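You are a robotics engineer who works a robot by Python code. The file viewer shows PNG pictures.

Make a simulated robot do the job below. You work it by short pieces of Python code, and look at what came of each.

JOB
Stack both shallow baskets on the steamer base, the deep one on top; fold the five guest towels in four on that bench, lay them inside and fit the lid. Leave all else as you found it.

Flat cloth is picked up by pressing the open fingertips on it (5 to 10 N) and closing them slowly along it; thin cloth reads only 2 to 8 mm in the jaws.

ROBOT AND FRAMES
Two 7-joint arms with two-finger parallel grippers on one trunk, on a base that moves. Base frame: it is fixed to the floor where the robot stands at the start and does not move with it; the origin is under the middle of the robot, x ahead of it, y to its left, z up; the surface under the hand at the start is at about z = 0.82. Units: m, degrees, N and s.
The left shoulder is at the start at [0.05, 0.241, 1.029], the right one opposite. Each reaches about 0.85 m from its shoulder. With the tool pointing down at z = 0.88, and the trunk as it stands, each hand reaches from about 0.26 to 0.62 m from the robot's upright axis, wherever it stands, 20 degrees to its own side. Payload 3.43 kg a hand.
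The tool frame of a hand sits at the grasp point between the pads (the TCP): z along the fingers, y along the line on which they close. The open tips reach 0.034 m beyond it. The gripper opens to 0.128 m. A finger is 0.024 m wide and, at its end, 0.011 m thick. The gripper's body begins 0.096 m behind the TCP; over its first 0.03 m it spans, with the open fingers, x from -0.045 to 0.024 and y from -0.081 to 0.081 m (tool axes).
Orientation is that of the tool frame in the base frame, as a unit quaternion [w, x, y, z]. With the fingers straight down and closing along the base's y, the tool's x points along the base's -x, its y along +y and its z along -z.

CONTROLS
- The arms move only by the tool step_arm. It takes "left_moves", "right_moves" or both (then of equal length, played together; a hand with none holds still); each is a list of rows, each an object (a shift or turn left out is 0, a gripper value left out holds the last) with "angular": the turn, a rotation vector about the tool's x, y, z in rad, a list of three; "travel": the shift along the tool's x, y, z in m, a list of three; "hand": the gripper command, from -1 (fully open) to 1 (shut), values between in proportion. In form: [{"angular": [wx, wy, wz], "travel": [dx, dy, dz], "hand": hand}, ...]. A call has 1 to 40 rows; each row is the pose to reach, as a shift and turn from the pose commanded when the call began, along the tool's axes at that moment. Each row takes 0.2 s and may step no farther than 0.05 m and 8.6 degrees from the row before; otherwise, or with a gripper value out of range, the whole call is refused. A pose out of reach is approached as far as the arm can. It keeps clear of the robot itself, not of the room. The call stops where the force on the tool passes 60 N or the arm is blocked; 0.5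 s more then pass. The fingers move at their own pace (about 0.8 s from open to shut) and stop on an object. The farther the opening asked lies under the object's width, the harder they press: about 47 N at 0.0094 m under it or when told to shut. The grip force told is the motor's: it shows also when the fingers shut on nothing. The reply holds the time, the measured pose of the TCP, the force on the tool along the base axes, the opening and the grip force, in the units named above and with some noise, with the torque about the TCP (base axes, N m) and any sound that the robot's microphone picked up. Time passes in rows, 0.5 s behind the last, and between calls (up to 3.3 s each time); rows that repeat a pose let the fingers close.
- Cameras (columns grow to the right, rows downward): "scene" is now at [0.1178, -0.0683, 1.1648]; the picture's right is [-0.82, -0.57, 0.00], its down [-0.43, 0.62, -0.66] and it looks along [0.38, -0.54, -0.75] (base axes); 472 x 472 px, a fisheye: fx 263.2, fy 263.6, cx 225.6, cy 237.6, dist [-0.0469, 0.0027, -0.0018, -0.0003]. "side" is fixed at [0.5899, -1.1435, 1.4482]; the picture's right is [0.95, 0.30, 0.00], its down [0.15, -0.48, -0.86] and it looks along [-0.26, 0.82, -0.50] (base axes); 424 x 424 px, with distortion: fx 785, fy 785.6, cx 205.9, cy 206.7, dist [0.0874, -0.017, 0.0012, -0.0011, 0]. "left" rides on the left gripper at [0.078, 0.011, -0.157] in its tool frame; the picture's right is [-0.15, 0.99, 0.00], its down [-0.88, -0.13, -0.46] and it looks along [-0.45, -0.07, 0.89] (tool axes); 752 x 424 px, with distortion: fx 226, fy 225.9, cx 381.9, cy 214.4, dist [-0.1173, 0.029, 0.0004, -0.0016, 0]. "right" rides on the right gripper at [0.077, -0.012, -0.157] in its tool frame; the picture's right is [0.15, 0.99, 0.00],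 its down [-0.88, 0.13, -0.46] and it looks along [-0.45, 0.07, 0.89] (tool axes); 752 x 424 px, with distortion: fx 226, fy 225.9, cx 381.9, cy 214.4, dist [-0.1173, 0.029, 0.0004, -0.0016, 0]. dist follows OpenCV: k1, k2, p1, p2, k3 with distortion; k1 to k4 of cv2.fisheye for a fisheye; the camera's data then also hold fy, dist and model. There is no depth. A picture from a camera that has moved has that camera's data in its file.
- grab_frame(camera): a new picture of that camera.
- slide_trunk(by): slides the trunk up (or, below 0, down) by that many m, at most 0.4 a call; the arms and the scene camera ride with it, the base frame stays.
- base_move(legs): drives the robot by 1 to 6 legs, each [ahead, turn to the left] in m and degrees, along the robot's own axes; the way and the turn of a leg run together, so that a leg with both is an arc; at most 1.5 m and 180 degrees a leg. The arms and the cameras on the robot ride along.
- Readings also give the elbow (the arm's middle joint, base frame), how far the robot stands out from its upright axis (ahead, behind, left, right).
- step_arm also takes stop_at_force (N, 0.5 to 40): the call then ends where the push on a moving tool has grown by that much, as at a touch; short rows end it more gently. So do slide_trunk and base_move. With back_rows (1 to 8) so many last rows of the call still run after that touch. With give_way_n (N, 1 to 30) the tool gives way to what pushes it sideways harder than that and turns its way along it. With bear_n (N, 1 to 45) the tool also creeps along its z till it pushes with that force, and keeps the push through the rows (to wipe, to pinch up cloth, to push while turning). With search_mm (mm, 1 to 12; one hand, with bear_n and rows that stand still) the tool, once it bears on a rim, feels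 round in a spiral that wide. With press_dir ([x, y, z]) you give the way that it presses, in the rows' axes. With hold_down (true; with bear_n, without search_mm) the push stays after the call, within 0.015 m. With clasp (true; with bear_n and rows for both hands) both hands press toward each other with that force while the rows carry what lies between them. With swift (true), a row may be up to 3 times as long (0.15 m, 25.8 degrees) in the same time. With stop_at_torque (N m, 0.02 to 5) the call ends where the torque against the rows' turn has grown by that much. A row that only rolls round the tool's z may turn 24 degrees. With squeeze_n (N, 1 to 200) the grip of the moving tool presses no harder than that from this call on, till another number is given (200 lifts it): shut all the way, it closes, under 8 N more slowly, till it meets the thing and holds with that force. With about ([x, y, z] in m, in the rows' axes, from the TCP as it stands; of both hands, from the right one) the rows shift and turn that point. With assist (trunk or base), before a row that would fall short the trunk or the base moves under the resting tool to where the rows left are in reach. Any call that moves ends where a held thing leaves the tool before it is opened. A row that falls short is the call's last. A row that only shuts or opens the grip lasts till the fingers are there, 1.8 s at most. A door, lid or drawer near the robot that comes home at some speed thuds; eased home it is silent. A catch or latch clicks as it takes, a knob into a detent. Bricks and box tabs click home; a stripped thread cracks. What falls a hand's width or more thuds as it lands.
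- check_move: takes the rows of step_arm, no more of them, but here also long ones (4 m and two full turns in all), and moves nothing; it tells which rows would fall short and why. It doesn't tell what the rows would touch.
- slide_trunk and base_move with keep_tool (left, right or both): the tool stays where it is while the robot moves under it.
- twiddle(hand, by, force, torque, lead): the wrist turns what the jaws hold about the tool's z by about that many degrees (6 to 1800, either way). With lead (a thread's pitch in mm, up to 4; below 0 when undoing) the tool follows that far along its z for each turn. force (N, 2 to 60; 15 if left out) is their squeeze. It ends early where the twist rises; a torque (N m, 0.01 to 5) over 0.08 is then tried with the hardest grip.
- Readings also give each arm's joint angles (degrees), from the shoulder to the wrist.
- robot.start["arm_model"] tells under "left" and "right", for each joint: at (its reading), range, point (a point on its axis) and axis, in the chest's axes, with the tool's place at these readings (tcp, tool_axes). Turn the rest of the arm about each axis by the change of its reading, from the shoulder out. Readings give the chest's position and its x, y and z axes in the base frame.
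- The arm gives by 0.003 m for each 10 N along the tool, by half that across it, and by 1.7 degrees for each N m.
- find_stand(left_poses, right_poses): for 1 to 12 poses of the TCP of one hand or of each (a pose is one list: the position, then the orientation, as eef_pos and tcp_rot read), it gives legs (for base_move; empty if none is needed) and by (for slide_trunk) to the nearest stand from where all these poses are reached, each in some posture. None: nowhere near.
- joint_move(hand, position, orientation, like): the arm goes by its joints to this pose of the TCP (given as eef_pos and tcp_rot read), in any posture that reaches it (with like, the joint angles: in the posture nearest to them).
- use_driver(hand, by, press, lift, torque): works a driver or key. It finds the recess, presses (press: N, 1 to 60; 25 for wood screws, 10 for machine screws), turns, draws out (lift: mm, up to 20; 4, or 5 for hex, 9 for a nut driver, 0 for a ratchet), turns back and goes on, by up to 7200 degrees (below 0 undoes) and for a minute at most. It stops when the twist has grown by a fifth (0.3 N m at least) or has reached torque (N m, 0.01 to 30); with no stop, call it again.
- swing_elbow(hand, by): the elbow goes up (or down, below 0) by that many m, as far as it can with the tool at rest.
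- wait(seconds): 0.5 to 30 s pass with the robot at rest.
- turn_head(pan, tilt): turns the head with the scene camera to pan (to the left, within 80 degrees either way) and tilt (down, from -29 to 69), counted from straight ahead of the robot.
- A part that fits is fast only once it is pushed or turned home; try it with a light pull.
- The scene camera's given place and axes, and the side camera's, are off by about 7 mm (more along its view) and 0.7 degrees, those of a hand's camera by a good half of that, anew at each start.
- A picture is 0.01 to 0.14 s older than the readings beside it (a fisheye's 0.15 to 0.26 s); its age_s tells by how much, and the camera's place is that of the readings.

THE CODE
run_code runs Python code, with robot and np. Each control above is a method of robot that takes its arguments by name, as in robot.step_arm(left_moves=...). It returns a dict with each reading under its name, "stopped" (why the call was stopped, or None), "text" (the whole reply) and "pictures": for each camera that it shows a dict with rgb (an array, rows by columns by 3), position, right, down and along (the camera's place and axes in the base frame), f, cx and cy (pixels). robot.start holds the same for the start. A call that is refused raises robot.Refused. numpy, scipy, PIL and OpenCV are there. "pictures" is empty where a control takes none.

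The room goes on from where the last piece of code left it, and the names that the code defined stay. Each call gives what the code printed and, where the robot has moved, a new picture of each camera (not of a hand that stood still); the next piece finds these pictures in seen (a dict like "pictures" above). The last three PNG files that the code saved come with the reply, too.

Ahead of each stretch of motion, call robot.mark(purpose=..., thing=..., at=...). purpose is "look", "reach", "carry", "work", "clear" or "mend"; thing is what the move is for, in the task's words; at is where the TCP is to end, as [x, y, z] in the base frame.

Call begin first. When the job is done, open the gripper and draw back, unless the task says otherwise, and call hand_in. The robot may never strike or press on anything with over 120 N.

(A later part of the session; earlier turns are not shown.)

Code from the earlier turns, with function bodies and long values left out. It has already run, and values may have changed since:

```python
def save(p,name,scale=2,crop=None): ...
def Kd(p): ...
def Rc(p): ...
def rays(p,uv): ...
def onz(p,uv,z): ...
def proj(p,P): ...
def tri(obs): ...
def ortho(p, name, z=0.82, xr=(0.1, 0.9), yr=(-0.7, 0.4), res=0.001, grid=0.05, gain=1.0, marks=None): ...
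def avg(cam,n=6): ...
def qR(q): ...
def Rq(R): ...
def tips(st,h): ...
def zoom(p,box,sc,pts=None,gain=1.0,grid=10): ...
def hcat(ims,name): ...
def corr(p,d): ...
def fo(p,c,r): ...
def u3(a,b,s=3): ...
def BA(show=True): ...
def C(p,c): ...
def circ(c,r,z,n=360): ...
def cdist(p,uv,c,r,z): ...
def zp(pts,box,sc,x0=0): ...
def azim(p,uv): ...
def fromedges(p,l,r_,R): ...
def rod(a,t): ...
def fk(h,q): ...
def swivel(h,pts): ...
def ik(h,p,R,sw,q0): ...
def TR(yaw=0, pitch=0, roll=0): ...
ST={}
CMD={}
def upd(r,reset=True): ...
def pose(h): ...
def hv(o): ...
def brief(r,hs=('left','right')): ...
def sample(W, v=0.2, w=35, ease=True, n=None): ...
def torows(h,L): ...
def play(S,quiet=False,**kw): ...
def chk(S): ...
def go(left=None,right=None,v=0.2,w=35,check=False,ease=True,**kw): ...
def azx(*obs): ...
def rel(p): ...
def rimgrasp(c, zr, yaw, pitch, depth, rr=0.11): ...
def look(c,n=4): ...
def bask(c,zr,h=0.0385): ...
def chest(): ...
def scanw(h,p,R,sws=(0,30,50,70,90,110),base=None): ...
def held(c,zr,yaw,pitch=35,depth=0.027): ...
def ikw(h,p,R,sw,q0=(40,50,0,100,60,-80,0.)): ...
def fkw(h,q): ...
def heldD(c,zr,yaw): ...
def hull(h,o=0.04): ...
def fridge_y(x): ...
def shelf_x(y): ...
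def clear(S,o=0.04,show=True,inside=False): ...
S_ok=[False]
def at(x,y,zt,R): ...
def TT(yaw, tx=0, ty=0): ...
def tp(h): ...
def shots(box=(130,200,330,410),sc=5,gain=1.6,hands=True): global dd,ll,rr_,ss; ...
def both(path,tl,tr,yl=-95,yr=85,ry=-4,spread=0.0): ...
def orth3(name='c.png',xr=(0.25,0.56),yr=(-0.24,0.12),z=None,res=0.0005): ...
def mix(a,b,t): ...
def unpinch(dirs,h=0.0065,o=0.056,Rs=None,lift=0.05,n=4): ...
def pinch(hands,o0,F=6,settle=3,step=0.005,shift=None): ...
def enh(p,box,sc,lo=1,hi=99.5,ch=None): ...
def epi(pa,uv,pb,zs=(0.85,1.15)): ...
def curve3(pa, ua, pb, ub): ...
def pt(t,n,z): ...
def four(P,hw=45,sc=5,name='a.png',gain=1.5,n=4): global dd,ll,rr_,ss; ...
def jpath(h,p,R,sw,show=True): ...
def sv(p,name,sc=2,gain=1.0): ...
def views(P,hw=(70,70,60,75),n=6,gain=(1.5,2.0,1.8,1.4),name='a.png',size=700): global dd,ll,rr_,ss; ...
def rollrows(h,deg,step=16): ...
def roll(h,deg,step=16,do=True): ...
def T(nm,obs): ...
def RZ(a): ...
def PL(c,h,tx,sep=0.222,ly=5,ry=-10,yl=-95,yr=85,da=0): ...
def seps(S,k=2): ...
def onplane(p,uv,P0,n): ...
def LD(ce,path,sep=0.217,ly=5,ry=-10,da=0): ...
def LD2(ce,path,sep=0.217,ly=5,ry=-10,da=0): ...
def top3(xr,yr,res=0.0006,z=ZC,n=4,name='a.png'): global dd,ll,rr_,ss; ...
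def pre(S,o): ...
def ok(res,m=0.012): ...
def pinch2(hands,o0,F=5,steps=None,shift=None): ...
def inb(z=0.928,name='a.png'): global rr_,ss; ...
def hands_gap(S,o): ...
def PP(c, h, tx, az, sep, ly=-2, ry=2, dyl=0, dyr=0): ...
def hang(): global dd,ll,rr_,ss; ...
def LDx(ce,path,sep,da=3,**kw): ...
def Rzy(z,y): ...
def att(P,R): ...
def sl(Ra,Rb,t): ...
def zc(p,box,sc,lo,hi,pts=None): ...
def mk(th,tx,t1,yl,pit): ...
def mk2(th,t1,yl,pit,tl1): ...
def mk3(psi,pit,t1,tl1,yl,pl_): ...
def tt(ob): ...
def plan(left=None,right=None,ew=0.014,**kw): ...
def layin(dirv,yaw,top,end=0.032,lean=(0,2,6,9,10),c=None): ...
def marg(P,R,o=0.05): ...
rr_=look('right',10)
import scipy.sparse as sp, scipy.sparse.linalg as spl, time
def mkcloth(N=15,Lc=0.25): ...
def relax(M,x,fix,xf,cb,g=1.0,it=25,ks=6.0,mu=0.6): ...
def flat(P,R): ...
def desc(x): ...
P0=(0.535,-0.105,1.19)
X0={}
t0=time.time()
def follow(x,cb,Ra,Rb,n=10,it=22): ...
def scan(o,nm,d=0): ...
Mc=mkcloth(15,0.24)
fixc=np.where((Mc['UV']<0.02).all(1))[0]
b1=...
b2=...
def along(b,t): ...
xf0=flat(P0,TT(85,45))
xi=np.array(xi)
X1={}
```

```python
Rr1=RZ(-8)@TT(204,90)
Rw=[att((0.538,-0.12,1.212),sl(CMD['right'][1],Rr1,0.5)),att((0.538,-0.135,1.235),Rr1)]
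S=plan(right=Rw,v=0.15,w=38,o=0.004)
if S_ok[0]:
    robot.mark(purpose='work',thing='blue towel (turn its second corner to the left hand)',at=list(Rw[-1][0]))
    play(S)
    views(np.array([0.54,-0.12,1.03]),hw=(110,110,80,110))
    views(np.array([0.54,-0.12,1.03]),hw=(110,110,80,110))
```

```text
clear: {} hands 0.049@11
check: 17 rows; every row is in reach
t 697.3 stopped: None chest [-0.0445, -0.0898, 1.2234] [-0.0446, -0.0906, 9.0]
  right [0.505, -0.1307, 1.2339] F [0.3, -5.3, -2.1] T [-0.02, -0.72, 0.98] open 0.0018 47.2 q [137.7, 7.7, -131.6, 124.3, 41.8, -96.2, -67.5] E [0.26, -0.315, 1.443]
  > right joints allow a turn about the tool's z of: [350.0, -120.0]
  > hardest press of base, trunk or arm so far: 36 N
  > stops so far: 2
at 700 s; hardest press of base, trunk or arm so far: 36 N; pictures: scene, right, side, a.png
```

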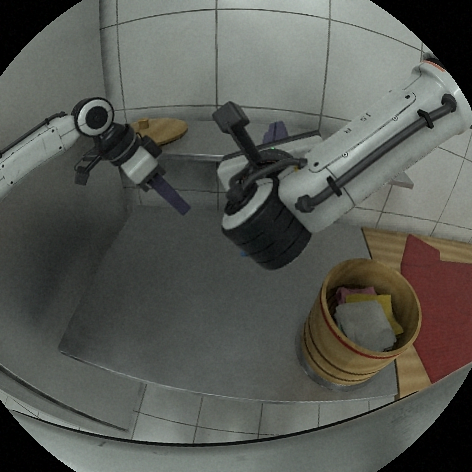

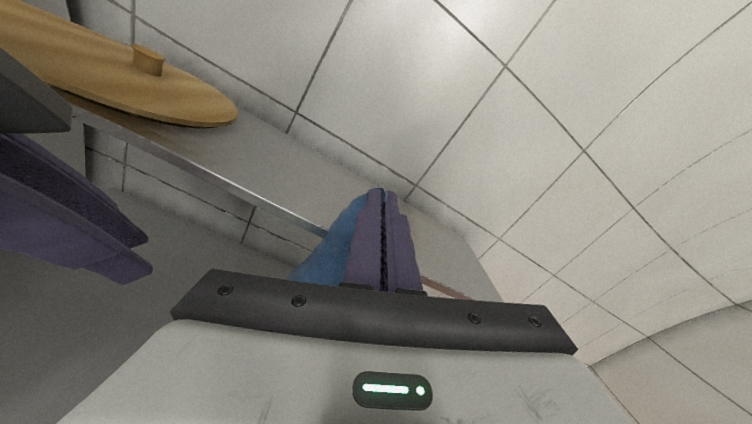

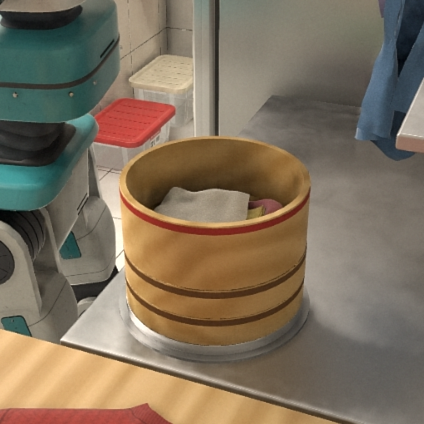

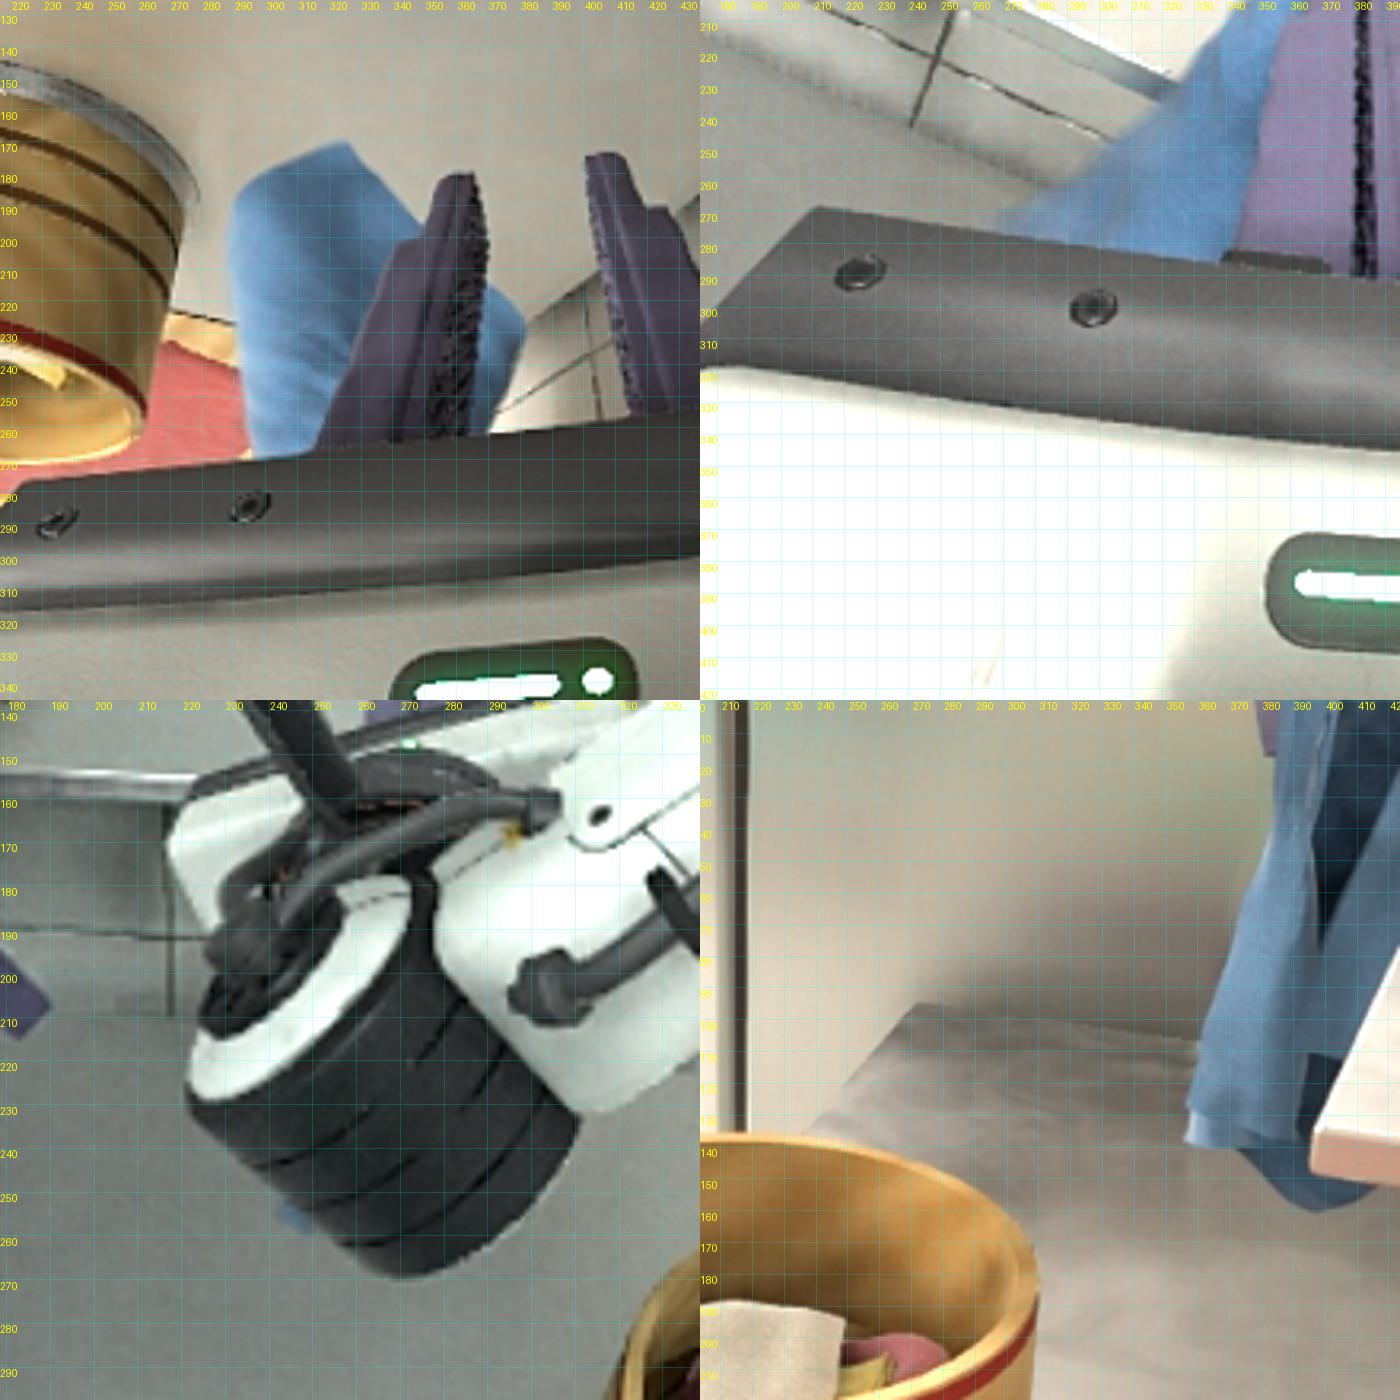

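```python
ll=look('left',12); ss=look('scene',8); rr_=look('right',6); dd=look('side',12)
hcat([zc(dd,(345,0,424,170),9,20,150),zc(ll,(275,155,395,275),9,20,170)],'a.png')
```

```text
at 705 s; hardest press of base, trunk or arm so far: 36 N; pictures: a.png
```

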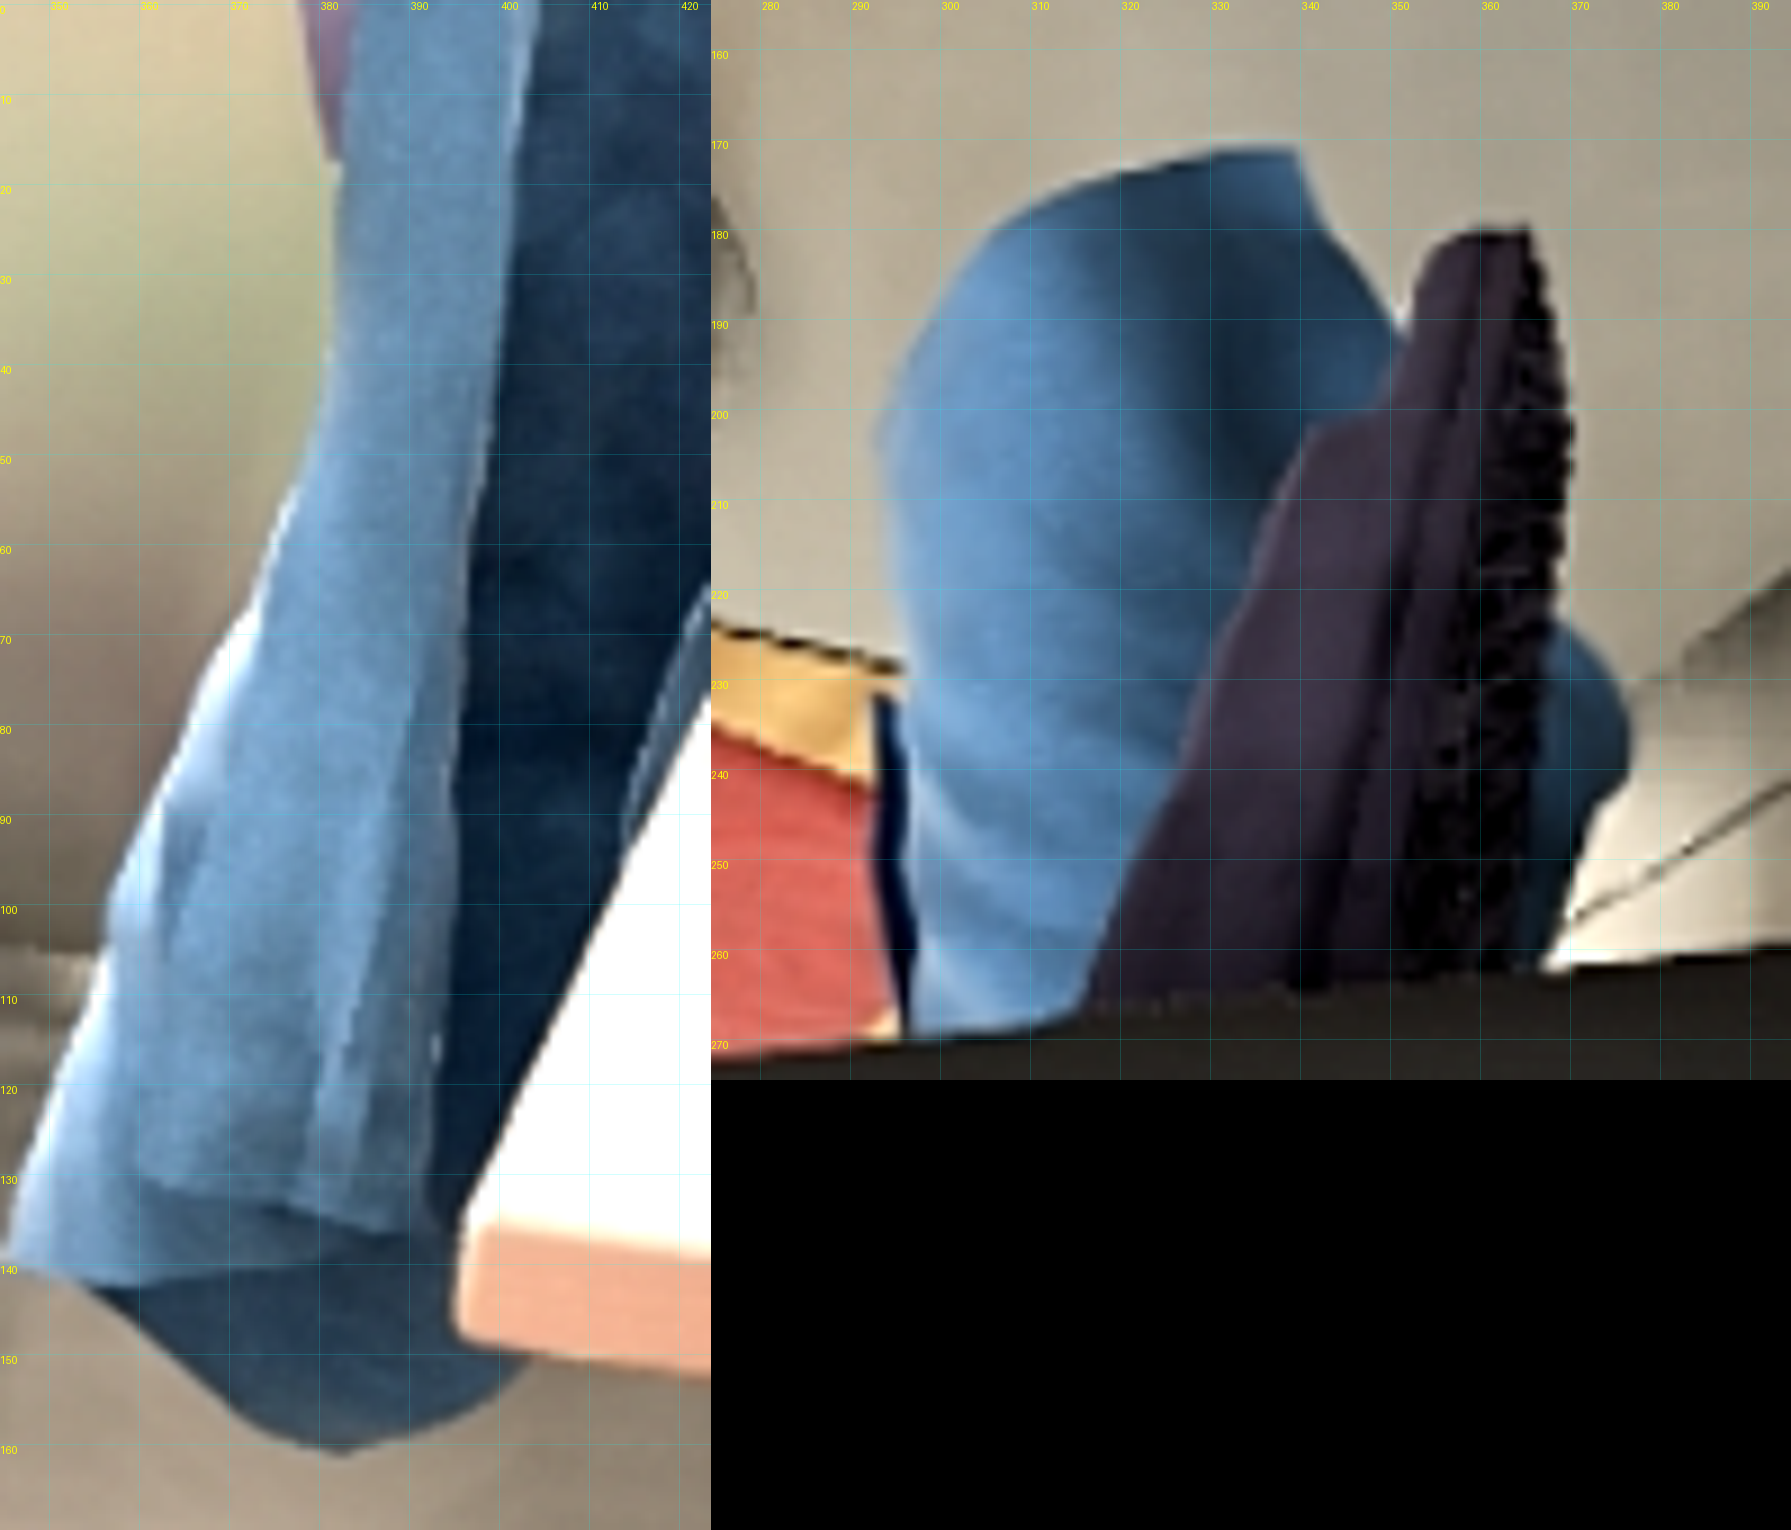

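```python
ims=[]
for k in range(4):
    dd=look('side',5); ims.append(zc(dd,(335,0,424,170),5,20,150))
hcat(ims,'a.png')
ll=look('left',8); ss=look('scene',8); rr_=look('right',6)
hcat([zc(ll,(275,155,395,275),7,20,170),zc(ss,(210,215,300,290),9,20,150)],'b.png')
```

```text
at 705 s; hardest press of base, trunk or arm so far: 36 N; pictures: a.png, b.png
```

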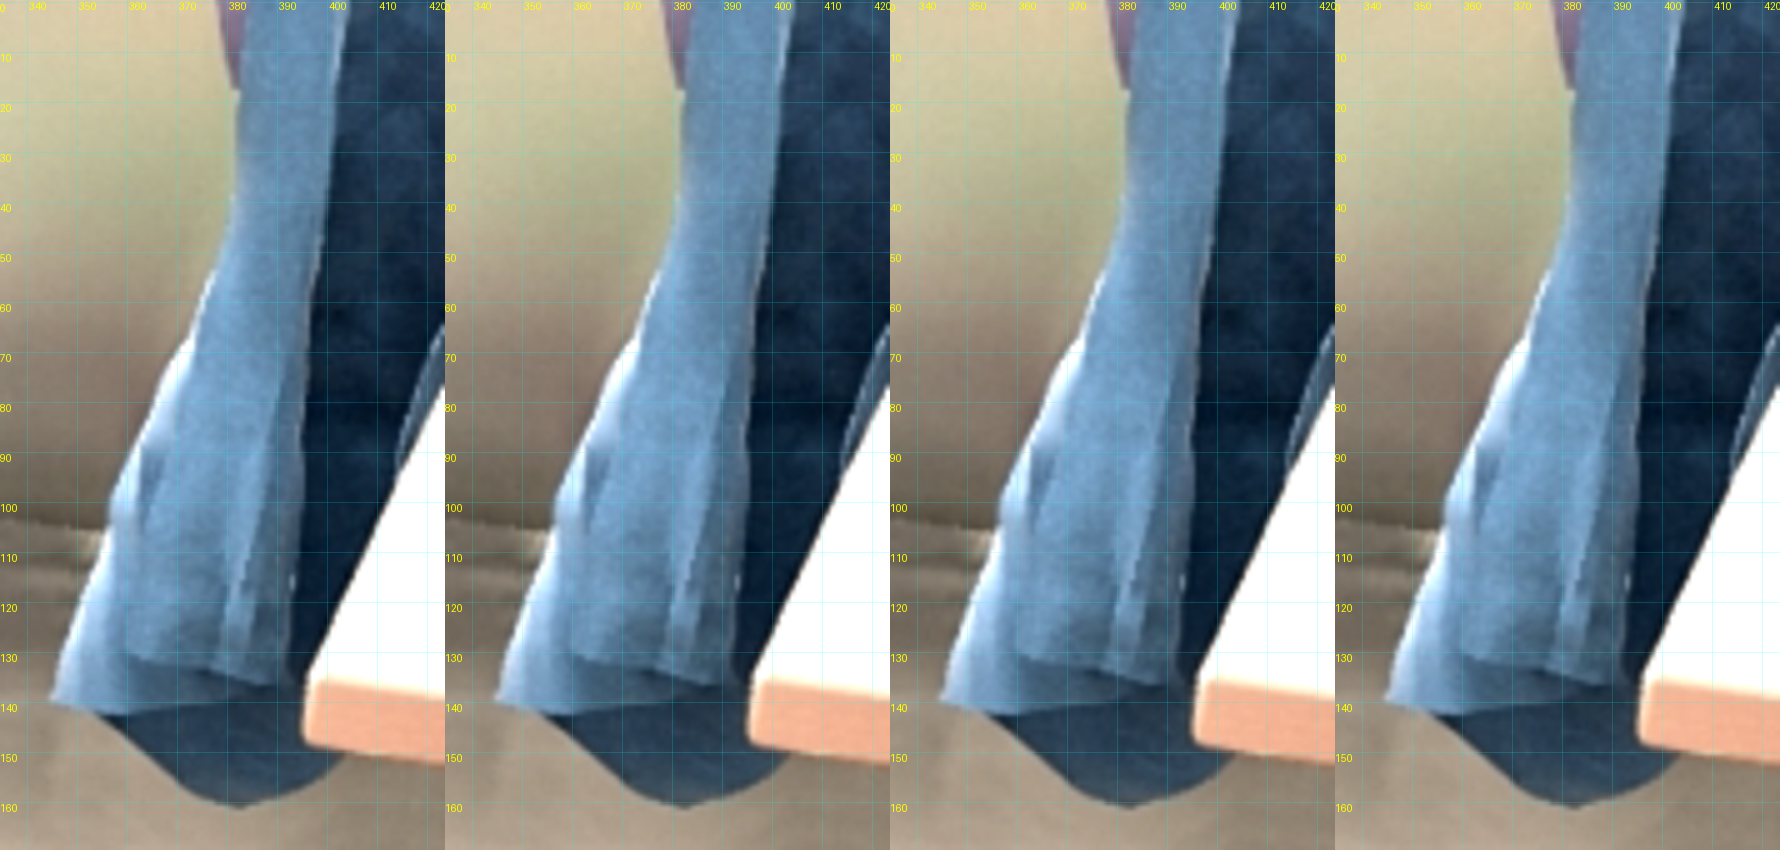

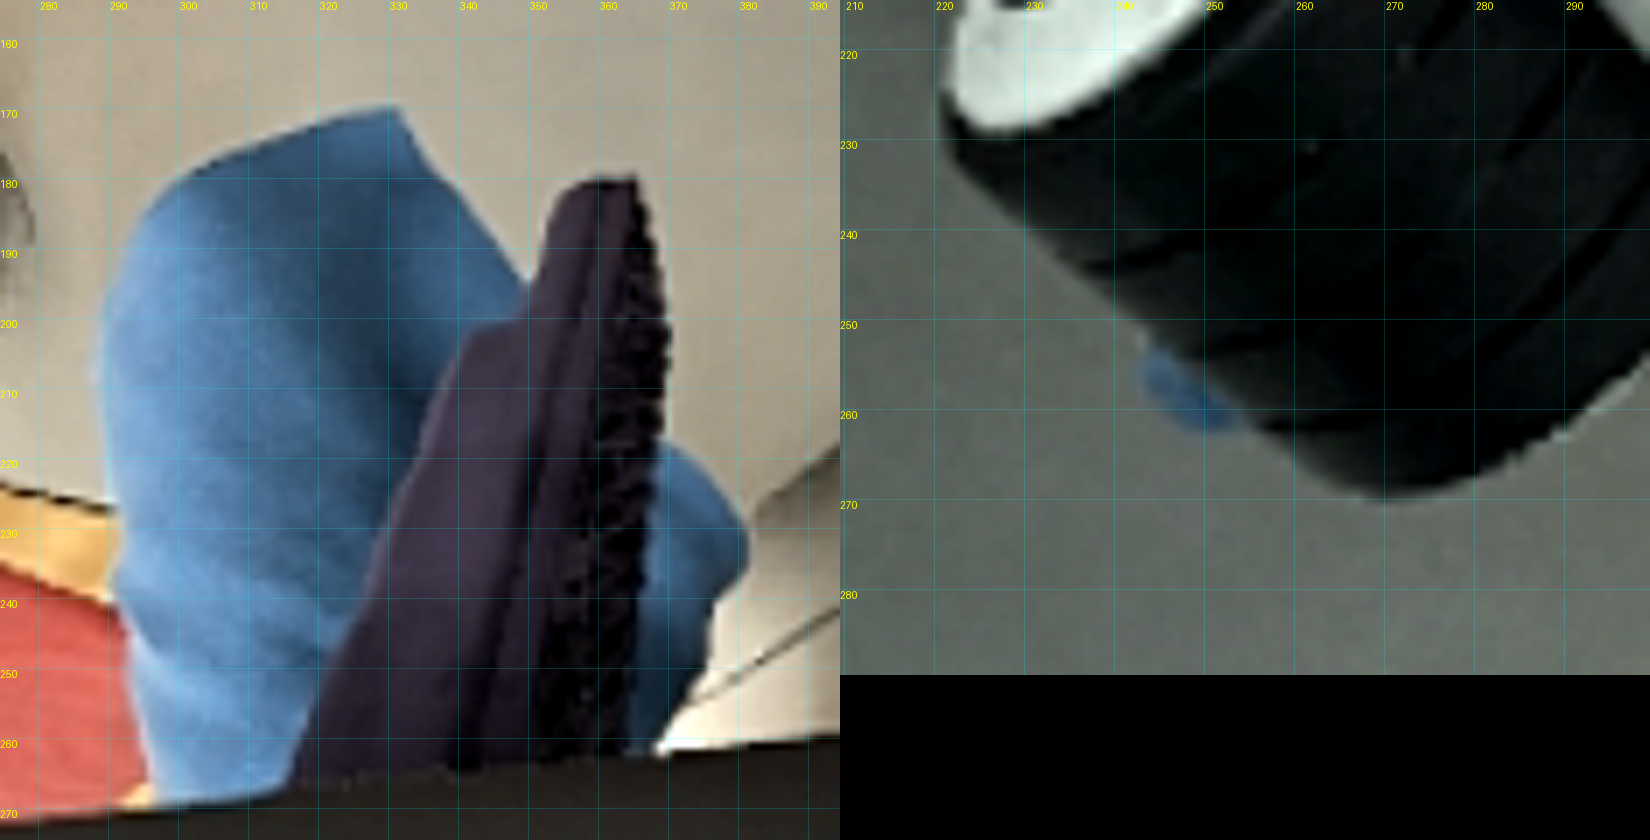

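```python
Rc=CMD['right'][1]
Rw=[att((0.52,-0.132,1.233),RZ(49)@Rr1),att((0.495,-0.135,1.232),RZ(98)@Rr1)]
S=plan(right=Rw,v=0.15,w=33,o=0.004)
if S_ok[0]:
    robot.mark(purpose='work',thing='blue towel (turn its second corner to the left hand)',at=list(Rw[-1][0]))
    play(S)
    views(np.array([0.50,-0.125,1.02]),hw=(110,110,80,110))
```

```text
clear: {} hands 0.083@1
check: 16 rows; every row is in reach
t 708.4 stopped: None chest [-0.0444, -0.0897, 1.2227] [-0.0446, -0.0906, 9.0]
  right [0.4959, -0.1694, 1.2314] F [3.5, -2.2, 1.7] T [-0.31, -0.47, 0.7] open 0.0018 46.9 q [63.5, 57.9, -50.7, 89.2, -24.4, 58.2, -95.3] E [0.242, -0.548, 1.155]
  > right joints allow a turn about the tool's z of: [310.0, -100.0]
  > hardest press of base, trunk or arm so far: 36 N
  > stops so far: 2
Traceback (most recent call last):
  File "code74", line 5, in views
    ll=look('left',n); rr_=look('right',n); ss=look('scene',n); dd=look('side',n); ims=[]
  File "code15", line 17, in look
    return C(avg(c,n),c)
  File "code5", line 53, in C
    def C(p,c): return corr(p,CAL[c])
                       ~~~~^^^^^^^^^^
  File "code5", line 4, in corr
    R=Rc(p); q=dict(p); q['position']=p['position']+R@d[:3]; R2=R@Rot.from_rotvec(d[3:]).as_matrix()
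TypeError: 'numpy.ndarray' object is not callable
at 709 s; hardest press of base, trunk or arm so far: 36 N; pictures: scene, right, side
```

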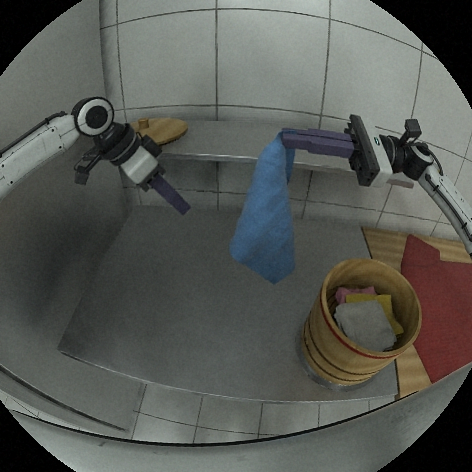

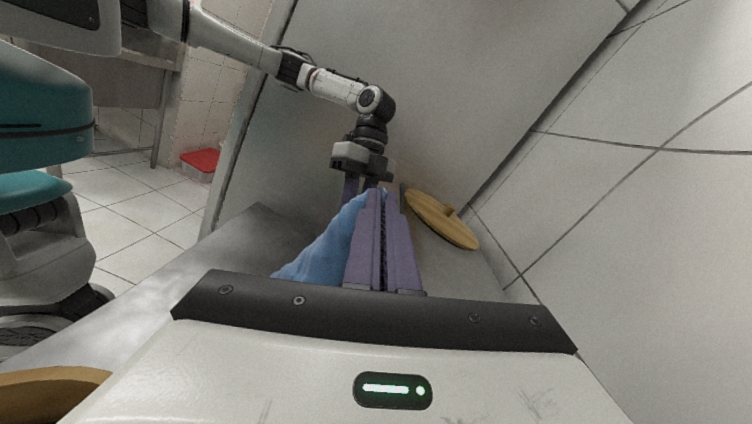

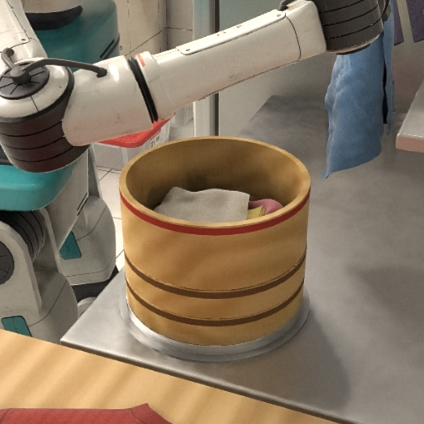

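```python
def Rc(p): return np.stack([p['right'],p['down'],p['along']],1)
print('t',ST['time_s'])
views(np.array([0.50,-0.125,1.02]),hw=(110,110,80,110))
```

```text
t 708.4
at 711 s; hardest press of base, trunk or arm so far: 36 N; pictures: a.png
```

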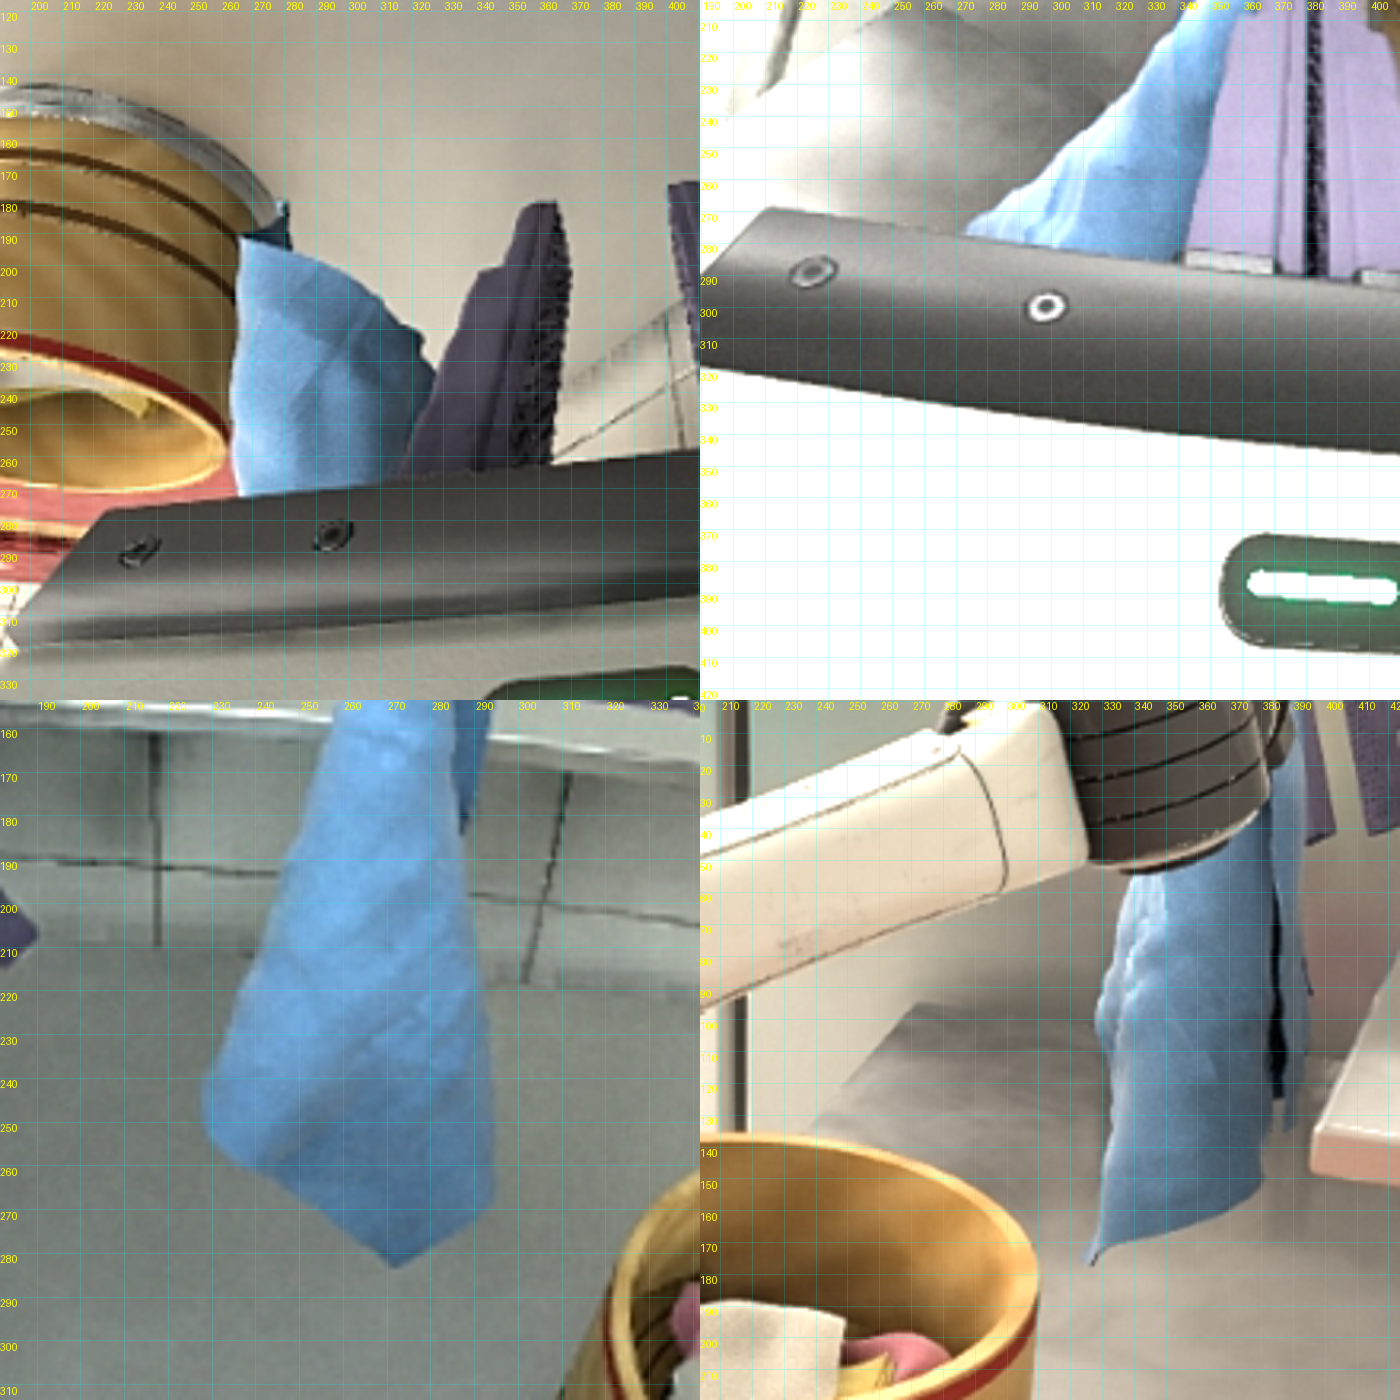

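```python
ll=look('left',12); ss=look('scene',12); rr_=look('right',6); dd=look('side',12)
hcat([zc(dd,(315,0,410,185),8,20,150),zc(ll,(250,165,375,280),9,20,170)],'a.png')
zc(ss,(215,115,310,295),7,20,150).save('b.png')
print(T('diag',[(ss,(273,283)),(dd,(326,177)),(ll,(279,180))]))
```

```text
diag [ 0.4572 -0.1562  0.9191] [0.0018 0.0015 0.0008] | ll [278.6 180.1] rr [241.  365.2] ss [272.6 282.3] dd [325.5 177.8]
[ 0.45722775 -0.15618057  0.91906406]
at 711 s; hardest press of base, trunk or arm so far: 36 N; pictures: a.png, b.png
```

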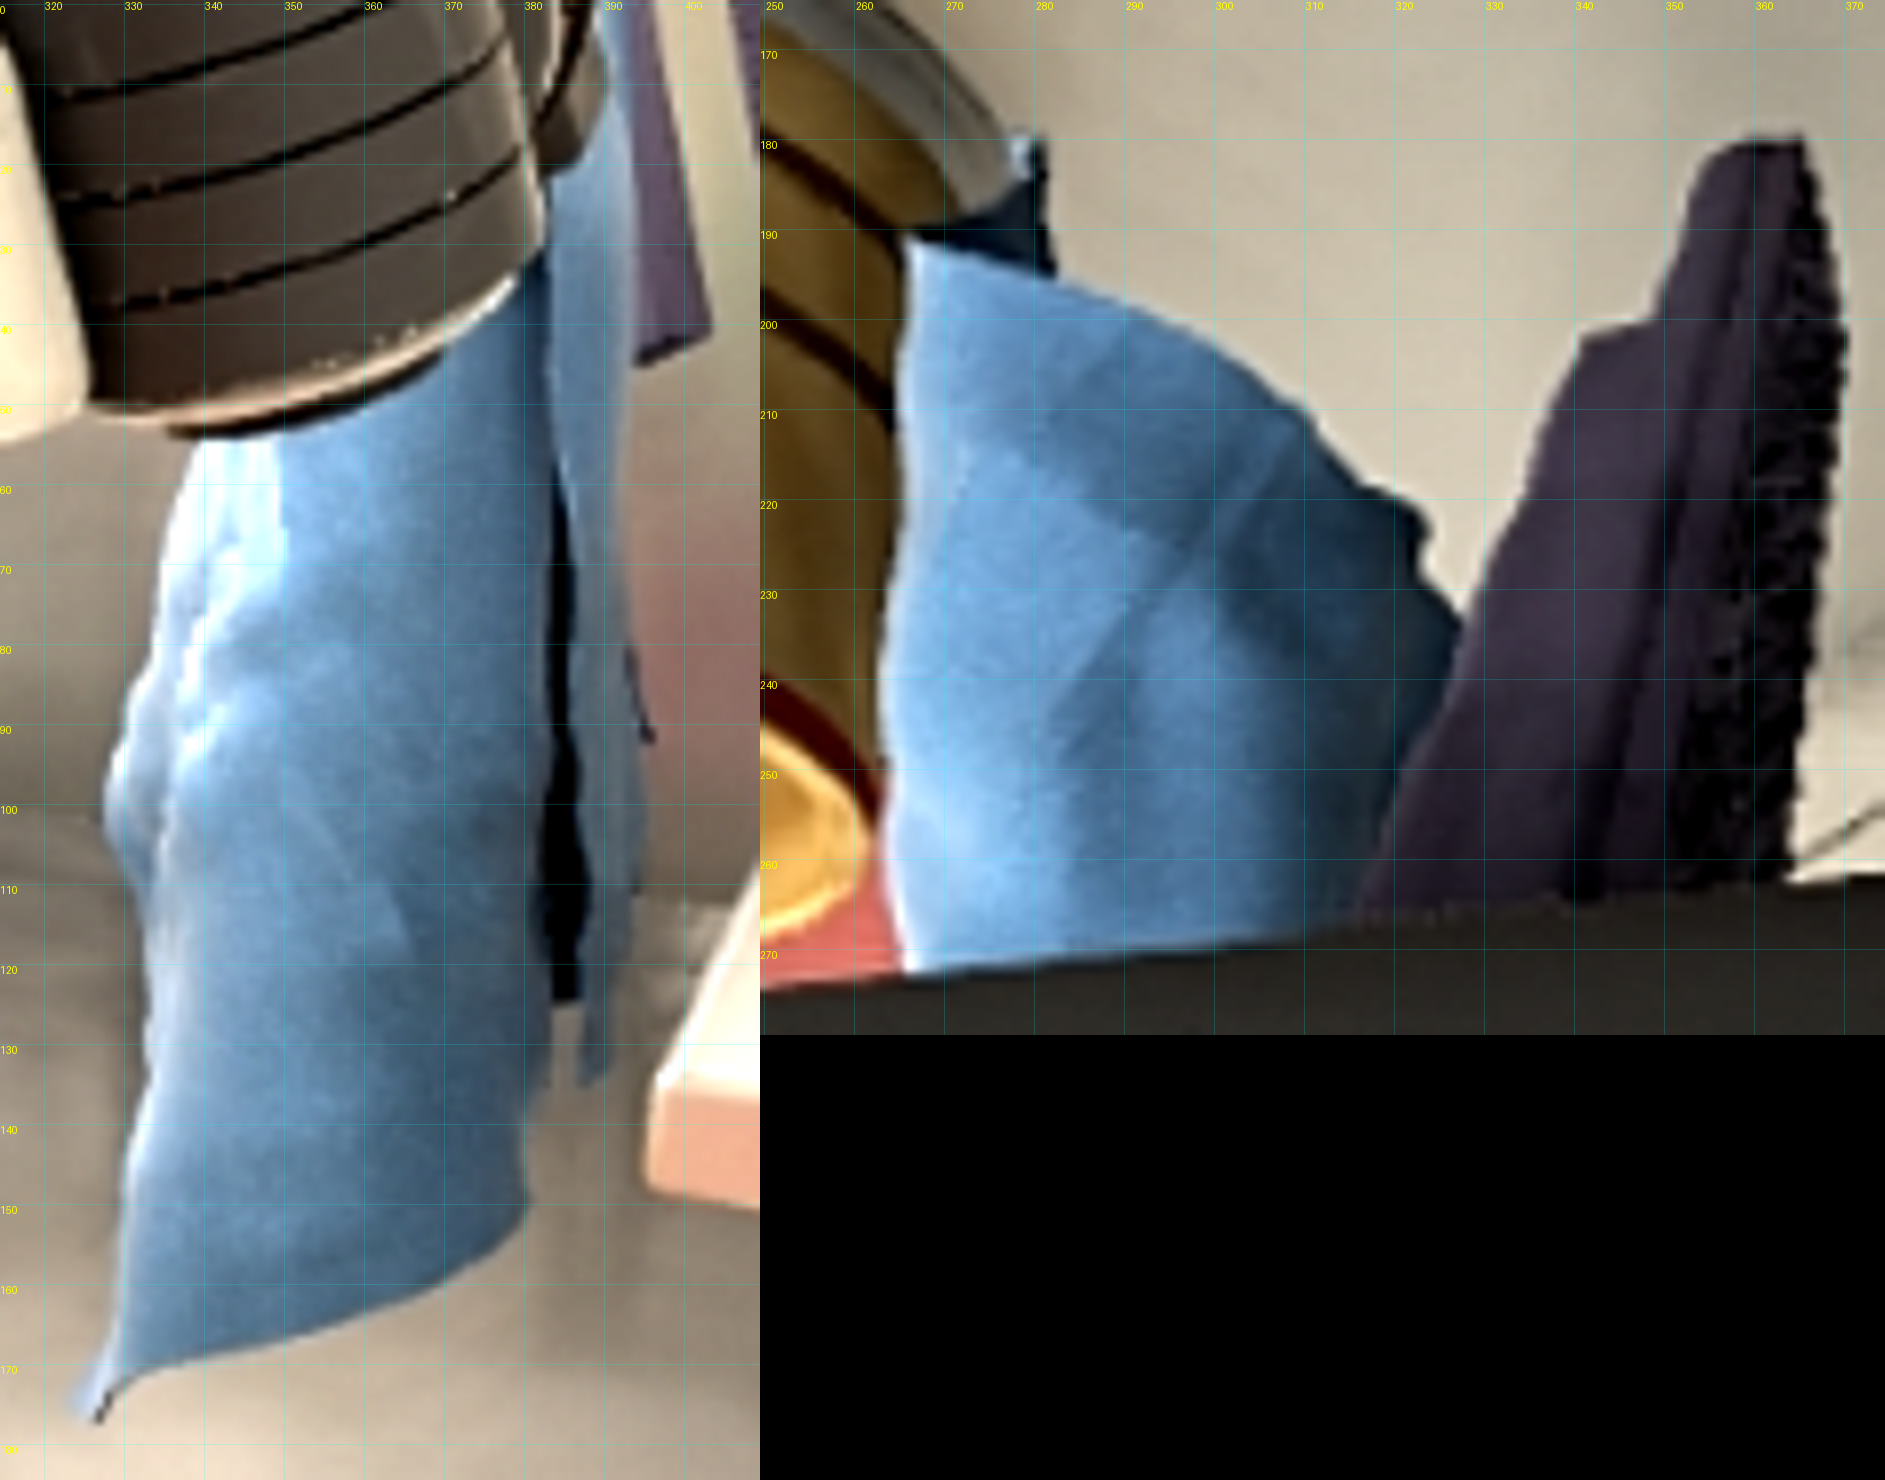

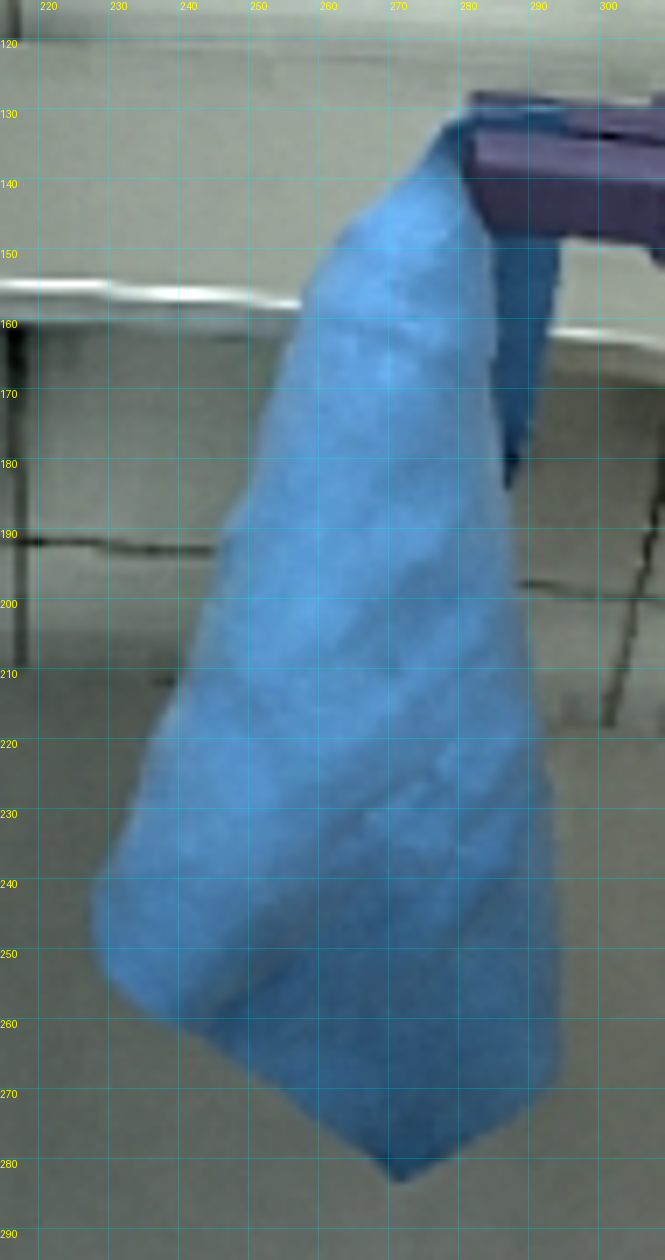

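```python
T('fold',[(ss,(227.5,251)),(ll,(266,191)),(dd,(328,103))])
for a in [(396,92),(394,110),(388,135),(385,124.5)]:
    for b in [(310,210),(317,218),(323,222),(328,233)]:
        X_,e=tri([(dd,a),(ll,b)]); print(a,b,X_.round(3),round(float(e[0]),4))
for z in (0.99,1.005,1.02): print(z,[onz(ll,uv,z)[0,:2].round(3).tolist() for uv in [(280,195),(298,202),(310,210),(317,218),(323,222),(328,233)]])
print(ll['position'])
```

```text
fold [ 0.4448 -0.0647  1.0082] [0.0137 0.0058 0.0137] | ll [269.7 187.8] rr [276.5 279.2] ss [231.7 256.9] dd [332.2  94.3]
(396, 92) (310, 210) [ 0.517 -0.074  1.022] 0.018
(396, 92) (317, 218) [ 0.524 -0.083  1.026] 0.012
(396, 92) (323, 222) [ 0.528 -0.086  1.028] 0.0073
(396, 92) (328, 233) [ 0.535 -0.1    1.035] 0.0014
(394, 110) (310, 210) [ 0.521 -0.099  1.005] 0.016
(394, 110) (317, 218) [ 0.528 -0.108  1.01 ] 0.0095
(394, 110) (323, 222) [ 0.533 -0.111  1.012] 0.0044
(394, 110) (328, 233) [ 0.54  -0.125  1.021] 0.002
(388, 135) (310, 210) [ 0.523 -0.132  0.983] 0.0112
(388, 135) (317, 218) [ 0.531 -0.141  0.988] 0.004
(388, 135) (323, 222) [ 0.537 -0.144  0.991] 0.0017
(388, 135) (328, 233) [ 0.544 -0.159  1.001] 0.0087
(385, 124.5) (310, 210) [ 0.518 -0.118  0.992] 0.0095
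(385, 124.5) (317, 218) [ 0.526 -0.127  0.997] 0.0026
(385, 124.5) (323, 222) [ 0.531 -0.13   1.   ] 0.0028
(385, 124.5) (328, 233) [ 0.539 -0.144  1.009] 0.0095
0.99 [[0.461, -0.1], [0.487, -0.106], [0.509, -0.12], [0.526, -0.138], [0.539, -0.146], [0.56, -0.181]]
1.005 [[0.459, -0.079], [0.484, -0.085], [0.504, -0.097], [0.52, -0.114], [0.532, -0.122], [0.551, -0.154]]
1.02 [[0.458, -0.058], [0.48, -0.063], [0.499, -0.075], [0.513, -0.09], [0.524, -0.097], [0.542, -0.127]]
[0.44095561 0.17730742 1.18854574]
at 711 s; hardest press of base, trunk or arm so far: 36 N; pictures: none, as the robot has not moved
```

```python
Rw=[att((0.46,-0.137,1.238),RZ(101)@Rr1),att((0.428,-0.14,1.245),RZ(104)@Rr1)]
Rl1=TR(-82,93)
Lw=[att((0.50,0.015,1.022),sl(CMD['left'][1],Rl1,0.5))+(0.03,),att((0.456,-0.035,1.0),Rl1)+(0.03,)]
S=plan(left=Lw,right=Rw,v=0.12,w=33,o=0.03)
if S_ok[0]:
    robot.mark(purpose='reach',thing='blue towel (second corner)',at=list(Lw[-1][0]))
    play(S)
    views(np.array([0.455,-0.12,1.02]),hw=(80,110,80,80))
```

```text
clear: {'l.shelf': '0.058@1', 'l.elbowworst': '-0.029@6'} hands 0.176@1
check: 12 rows; every row is in reach
TOO NEAR {('left', 'elbowworst'): (np.float64(-0.02926753967612833), 6)}
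NOT OK
ELBOW margin too small (np.float64(-0.02926753967612833), 6)
at 711 s; hardest press of base, trunk or arm so far: 36 N; pictures: scene, side
```

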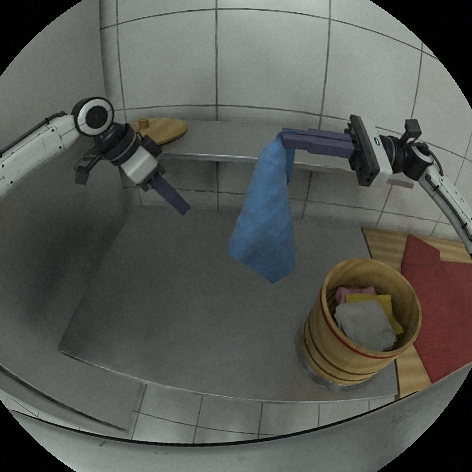

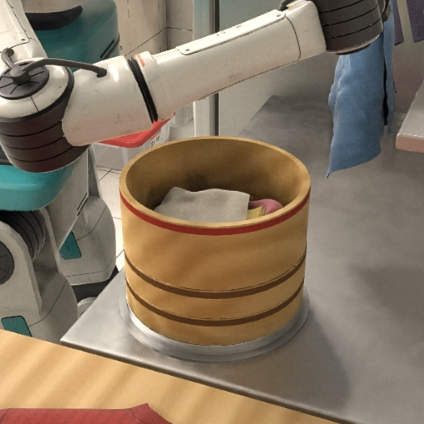

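```python
def bywrist(Wr,R): return (np.array(Wr)+0.236*R[:,2],R)
Ra=CMD['left'][1]; print('wrist now',(CMD['left'][0]-0.236*Ra[:,2]).round(3))
Rl1=TR(-82,93)
Lw=[bywrist((0.466,0.172,1.20),sl(Ra,Rl1,0.33))+(0.03,),bywrist((0.462,0.192,1.09),sl(Ra,Rl1,0.67))+(0.03,),att((0.476,-0.06,1.002),Rl1)+(0.03,)]
print([(w[0]+0.034*w[1][:,2]).round(3) for w in Lw])
Rw=[att((0.475,-0.147,1.238),RZ(100)@Rr1),att((0.457,-0.157,1.243),RZ(102)@Rr1),att((0.447,-0.16,1.245),RZ(104)@Rr1)]
S=plan(left=Lw,right=Rw,v=0.12,w=33,o=0.03)
```

```text
wrist now [0.45  0.153 1.292]
[array([ 0.557, -0.018,  1.031]), array([ 0.535, -0.055,  1.009]), array([ 0.476, -0.06 ,  1.002])]
clear: {'l.shelf': '0.021@4', 'l.elbowworst': '0.021@5'} hands 0.167@1
check: 12 rows; every row is in reach
at 711 s; hardest press of base, trunk or arm so far: 36 N; pictures: scene, side
```

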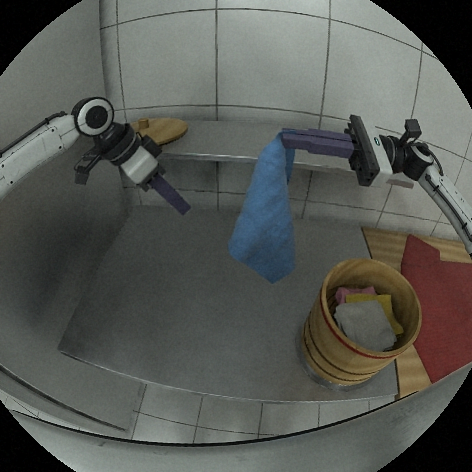

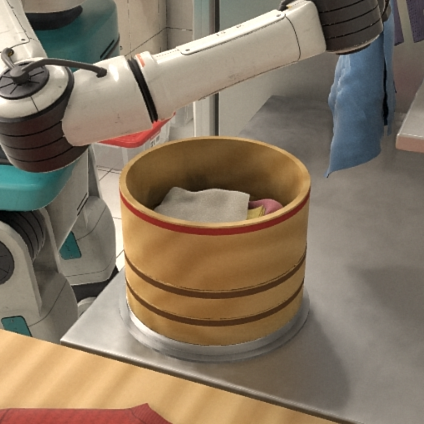

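```python
Lw=[bywrist((0.463,0.168,1.20),TR(-68,48))+(0.03,),bywrist((0.46,0.19,1.09),TR(-78,71))+(0.03,),att((0.476,-0.06,1.002),Rl1)+(0.03,)]
print([(w[0]+0.034*w[1][:,2]).round(3) for w in Lw])
S=plan(left=Lw,right=Rw,v=0.12,w=33,o=0.03)
if S_ok[0]:
    robot.mark(purpose='reach',thing='blue towel (second corner)',at=list(Lw[-1][0]))
    play(S)
    views(np.array([0.475,-0.14,1.02]),hw=(80,110,80,80))
```

```text
[array([ 0.538, -0.018,  1.019]), array([ 0.513, -0.06 ,  1.002]), array([ 0.476, -0.06 ,  1.002])]
clear: {'l.shelf': '0.030@4', 'l.elbowworst': '0.019@3'} hands 0.169@1
check: 12 rows; every row is in reach
t 713.4 stopped: None chest [-0.0446, -0.0898, 1.2229] [-0.0446, -0.0906, 9.0]
  left [0.4721, -0.0257, 1.0017] F [1.6, 0.0, -1.1] T [-0.1, -0.05, -0.52] open 0.0299 0.2 q [42.3, 24.2, -49.0, 68.0, 140.8, -61.8, -95.6] E [0.154, 0.299, 1.018]
  right [0.4513, -0.1943, 1.2443] F [3.0, -2.9, 1.6] T [-0.13, -0.35, 0.4] open 0.0018 46.9 q [61.7, 63.1, -47.8, 93.2, -20.4, 64.8, -95.0] E [0.221, -0.566, 1.162]
  > left joints allow a turn about the tool's z of: [80.0, -280.0]
  > right joints allow a turn about the tool's z of: [290.0, -110.0]
  > hardest press of base, trunk or arm so far: 36 N
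  > stops so far: 2
at 714 s; hardest press of base, trunk or arm so far: 36 N; pictures: scene, right, left, side, a.png
```

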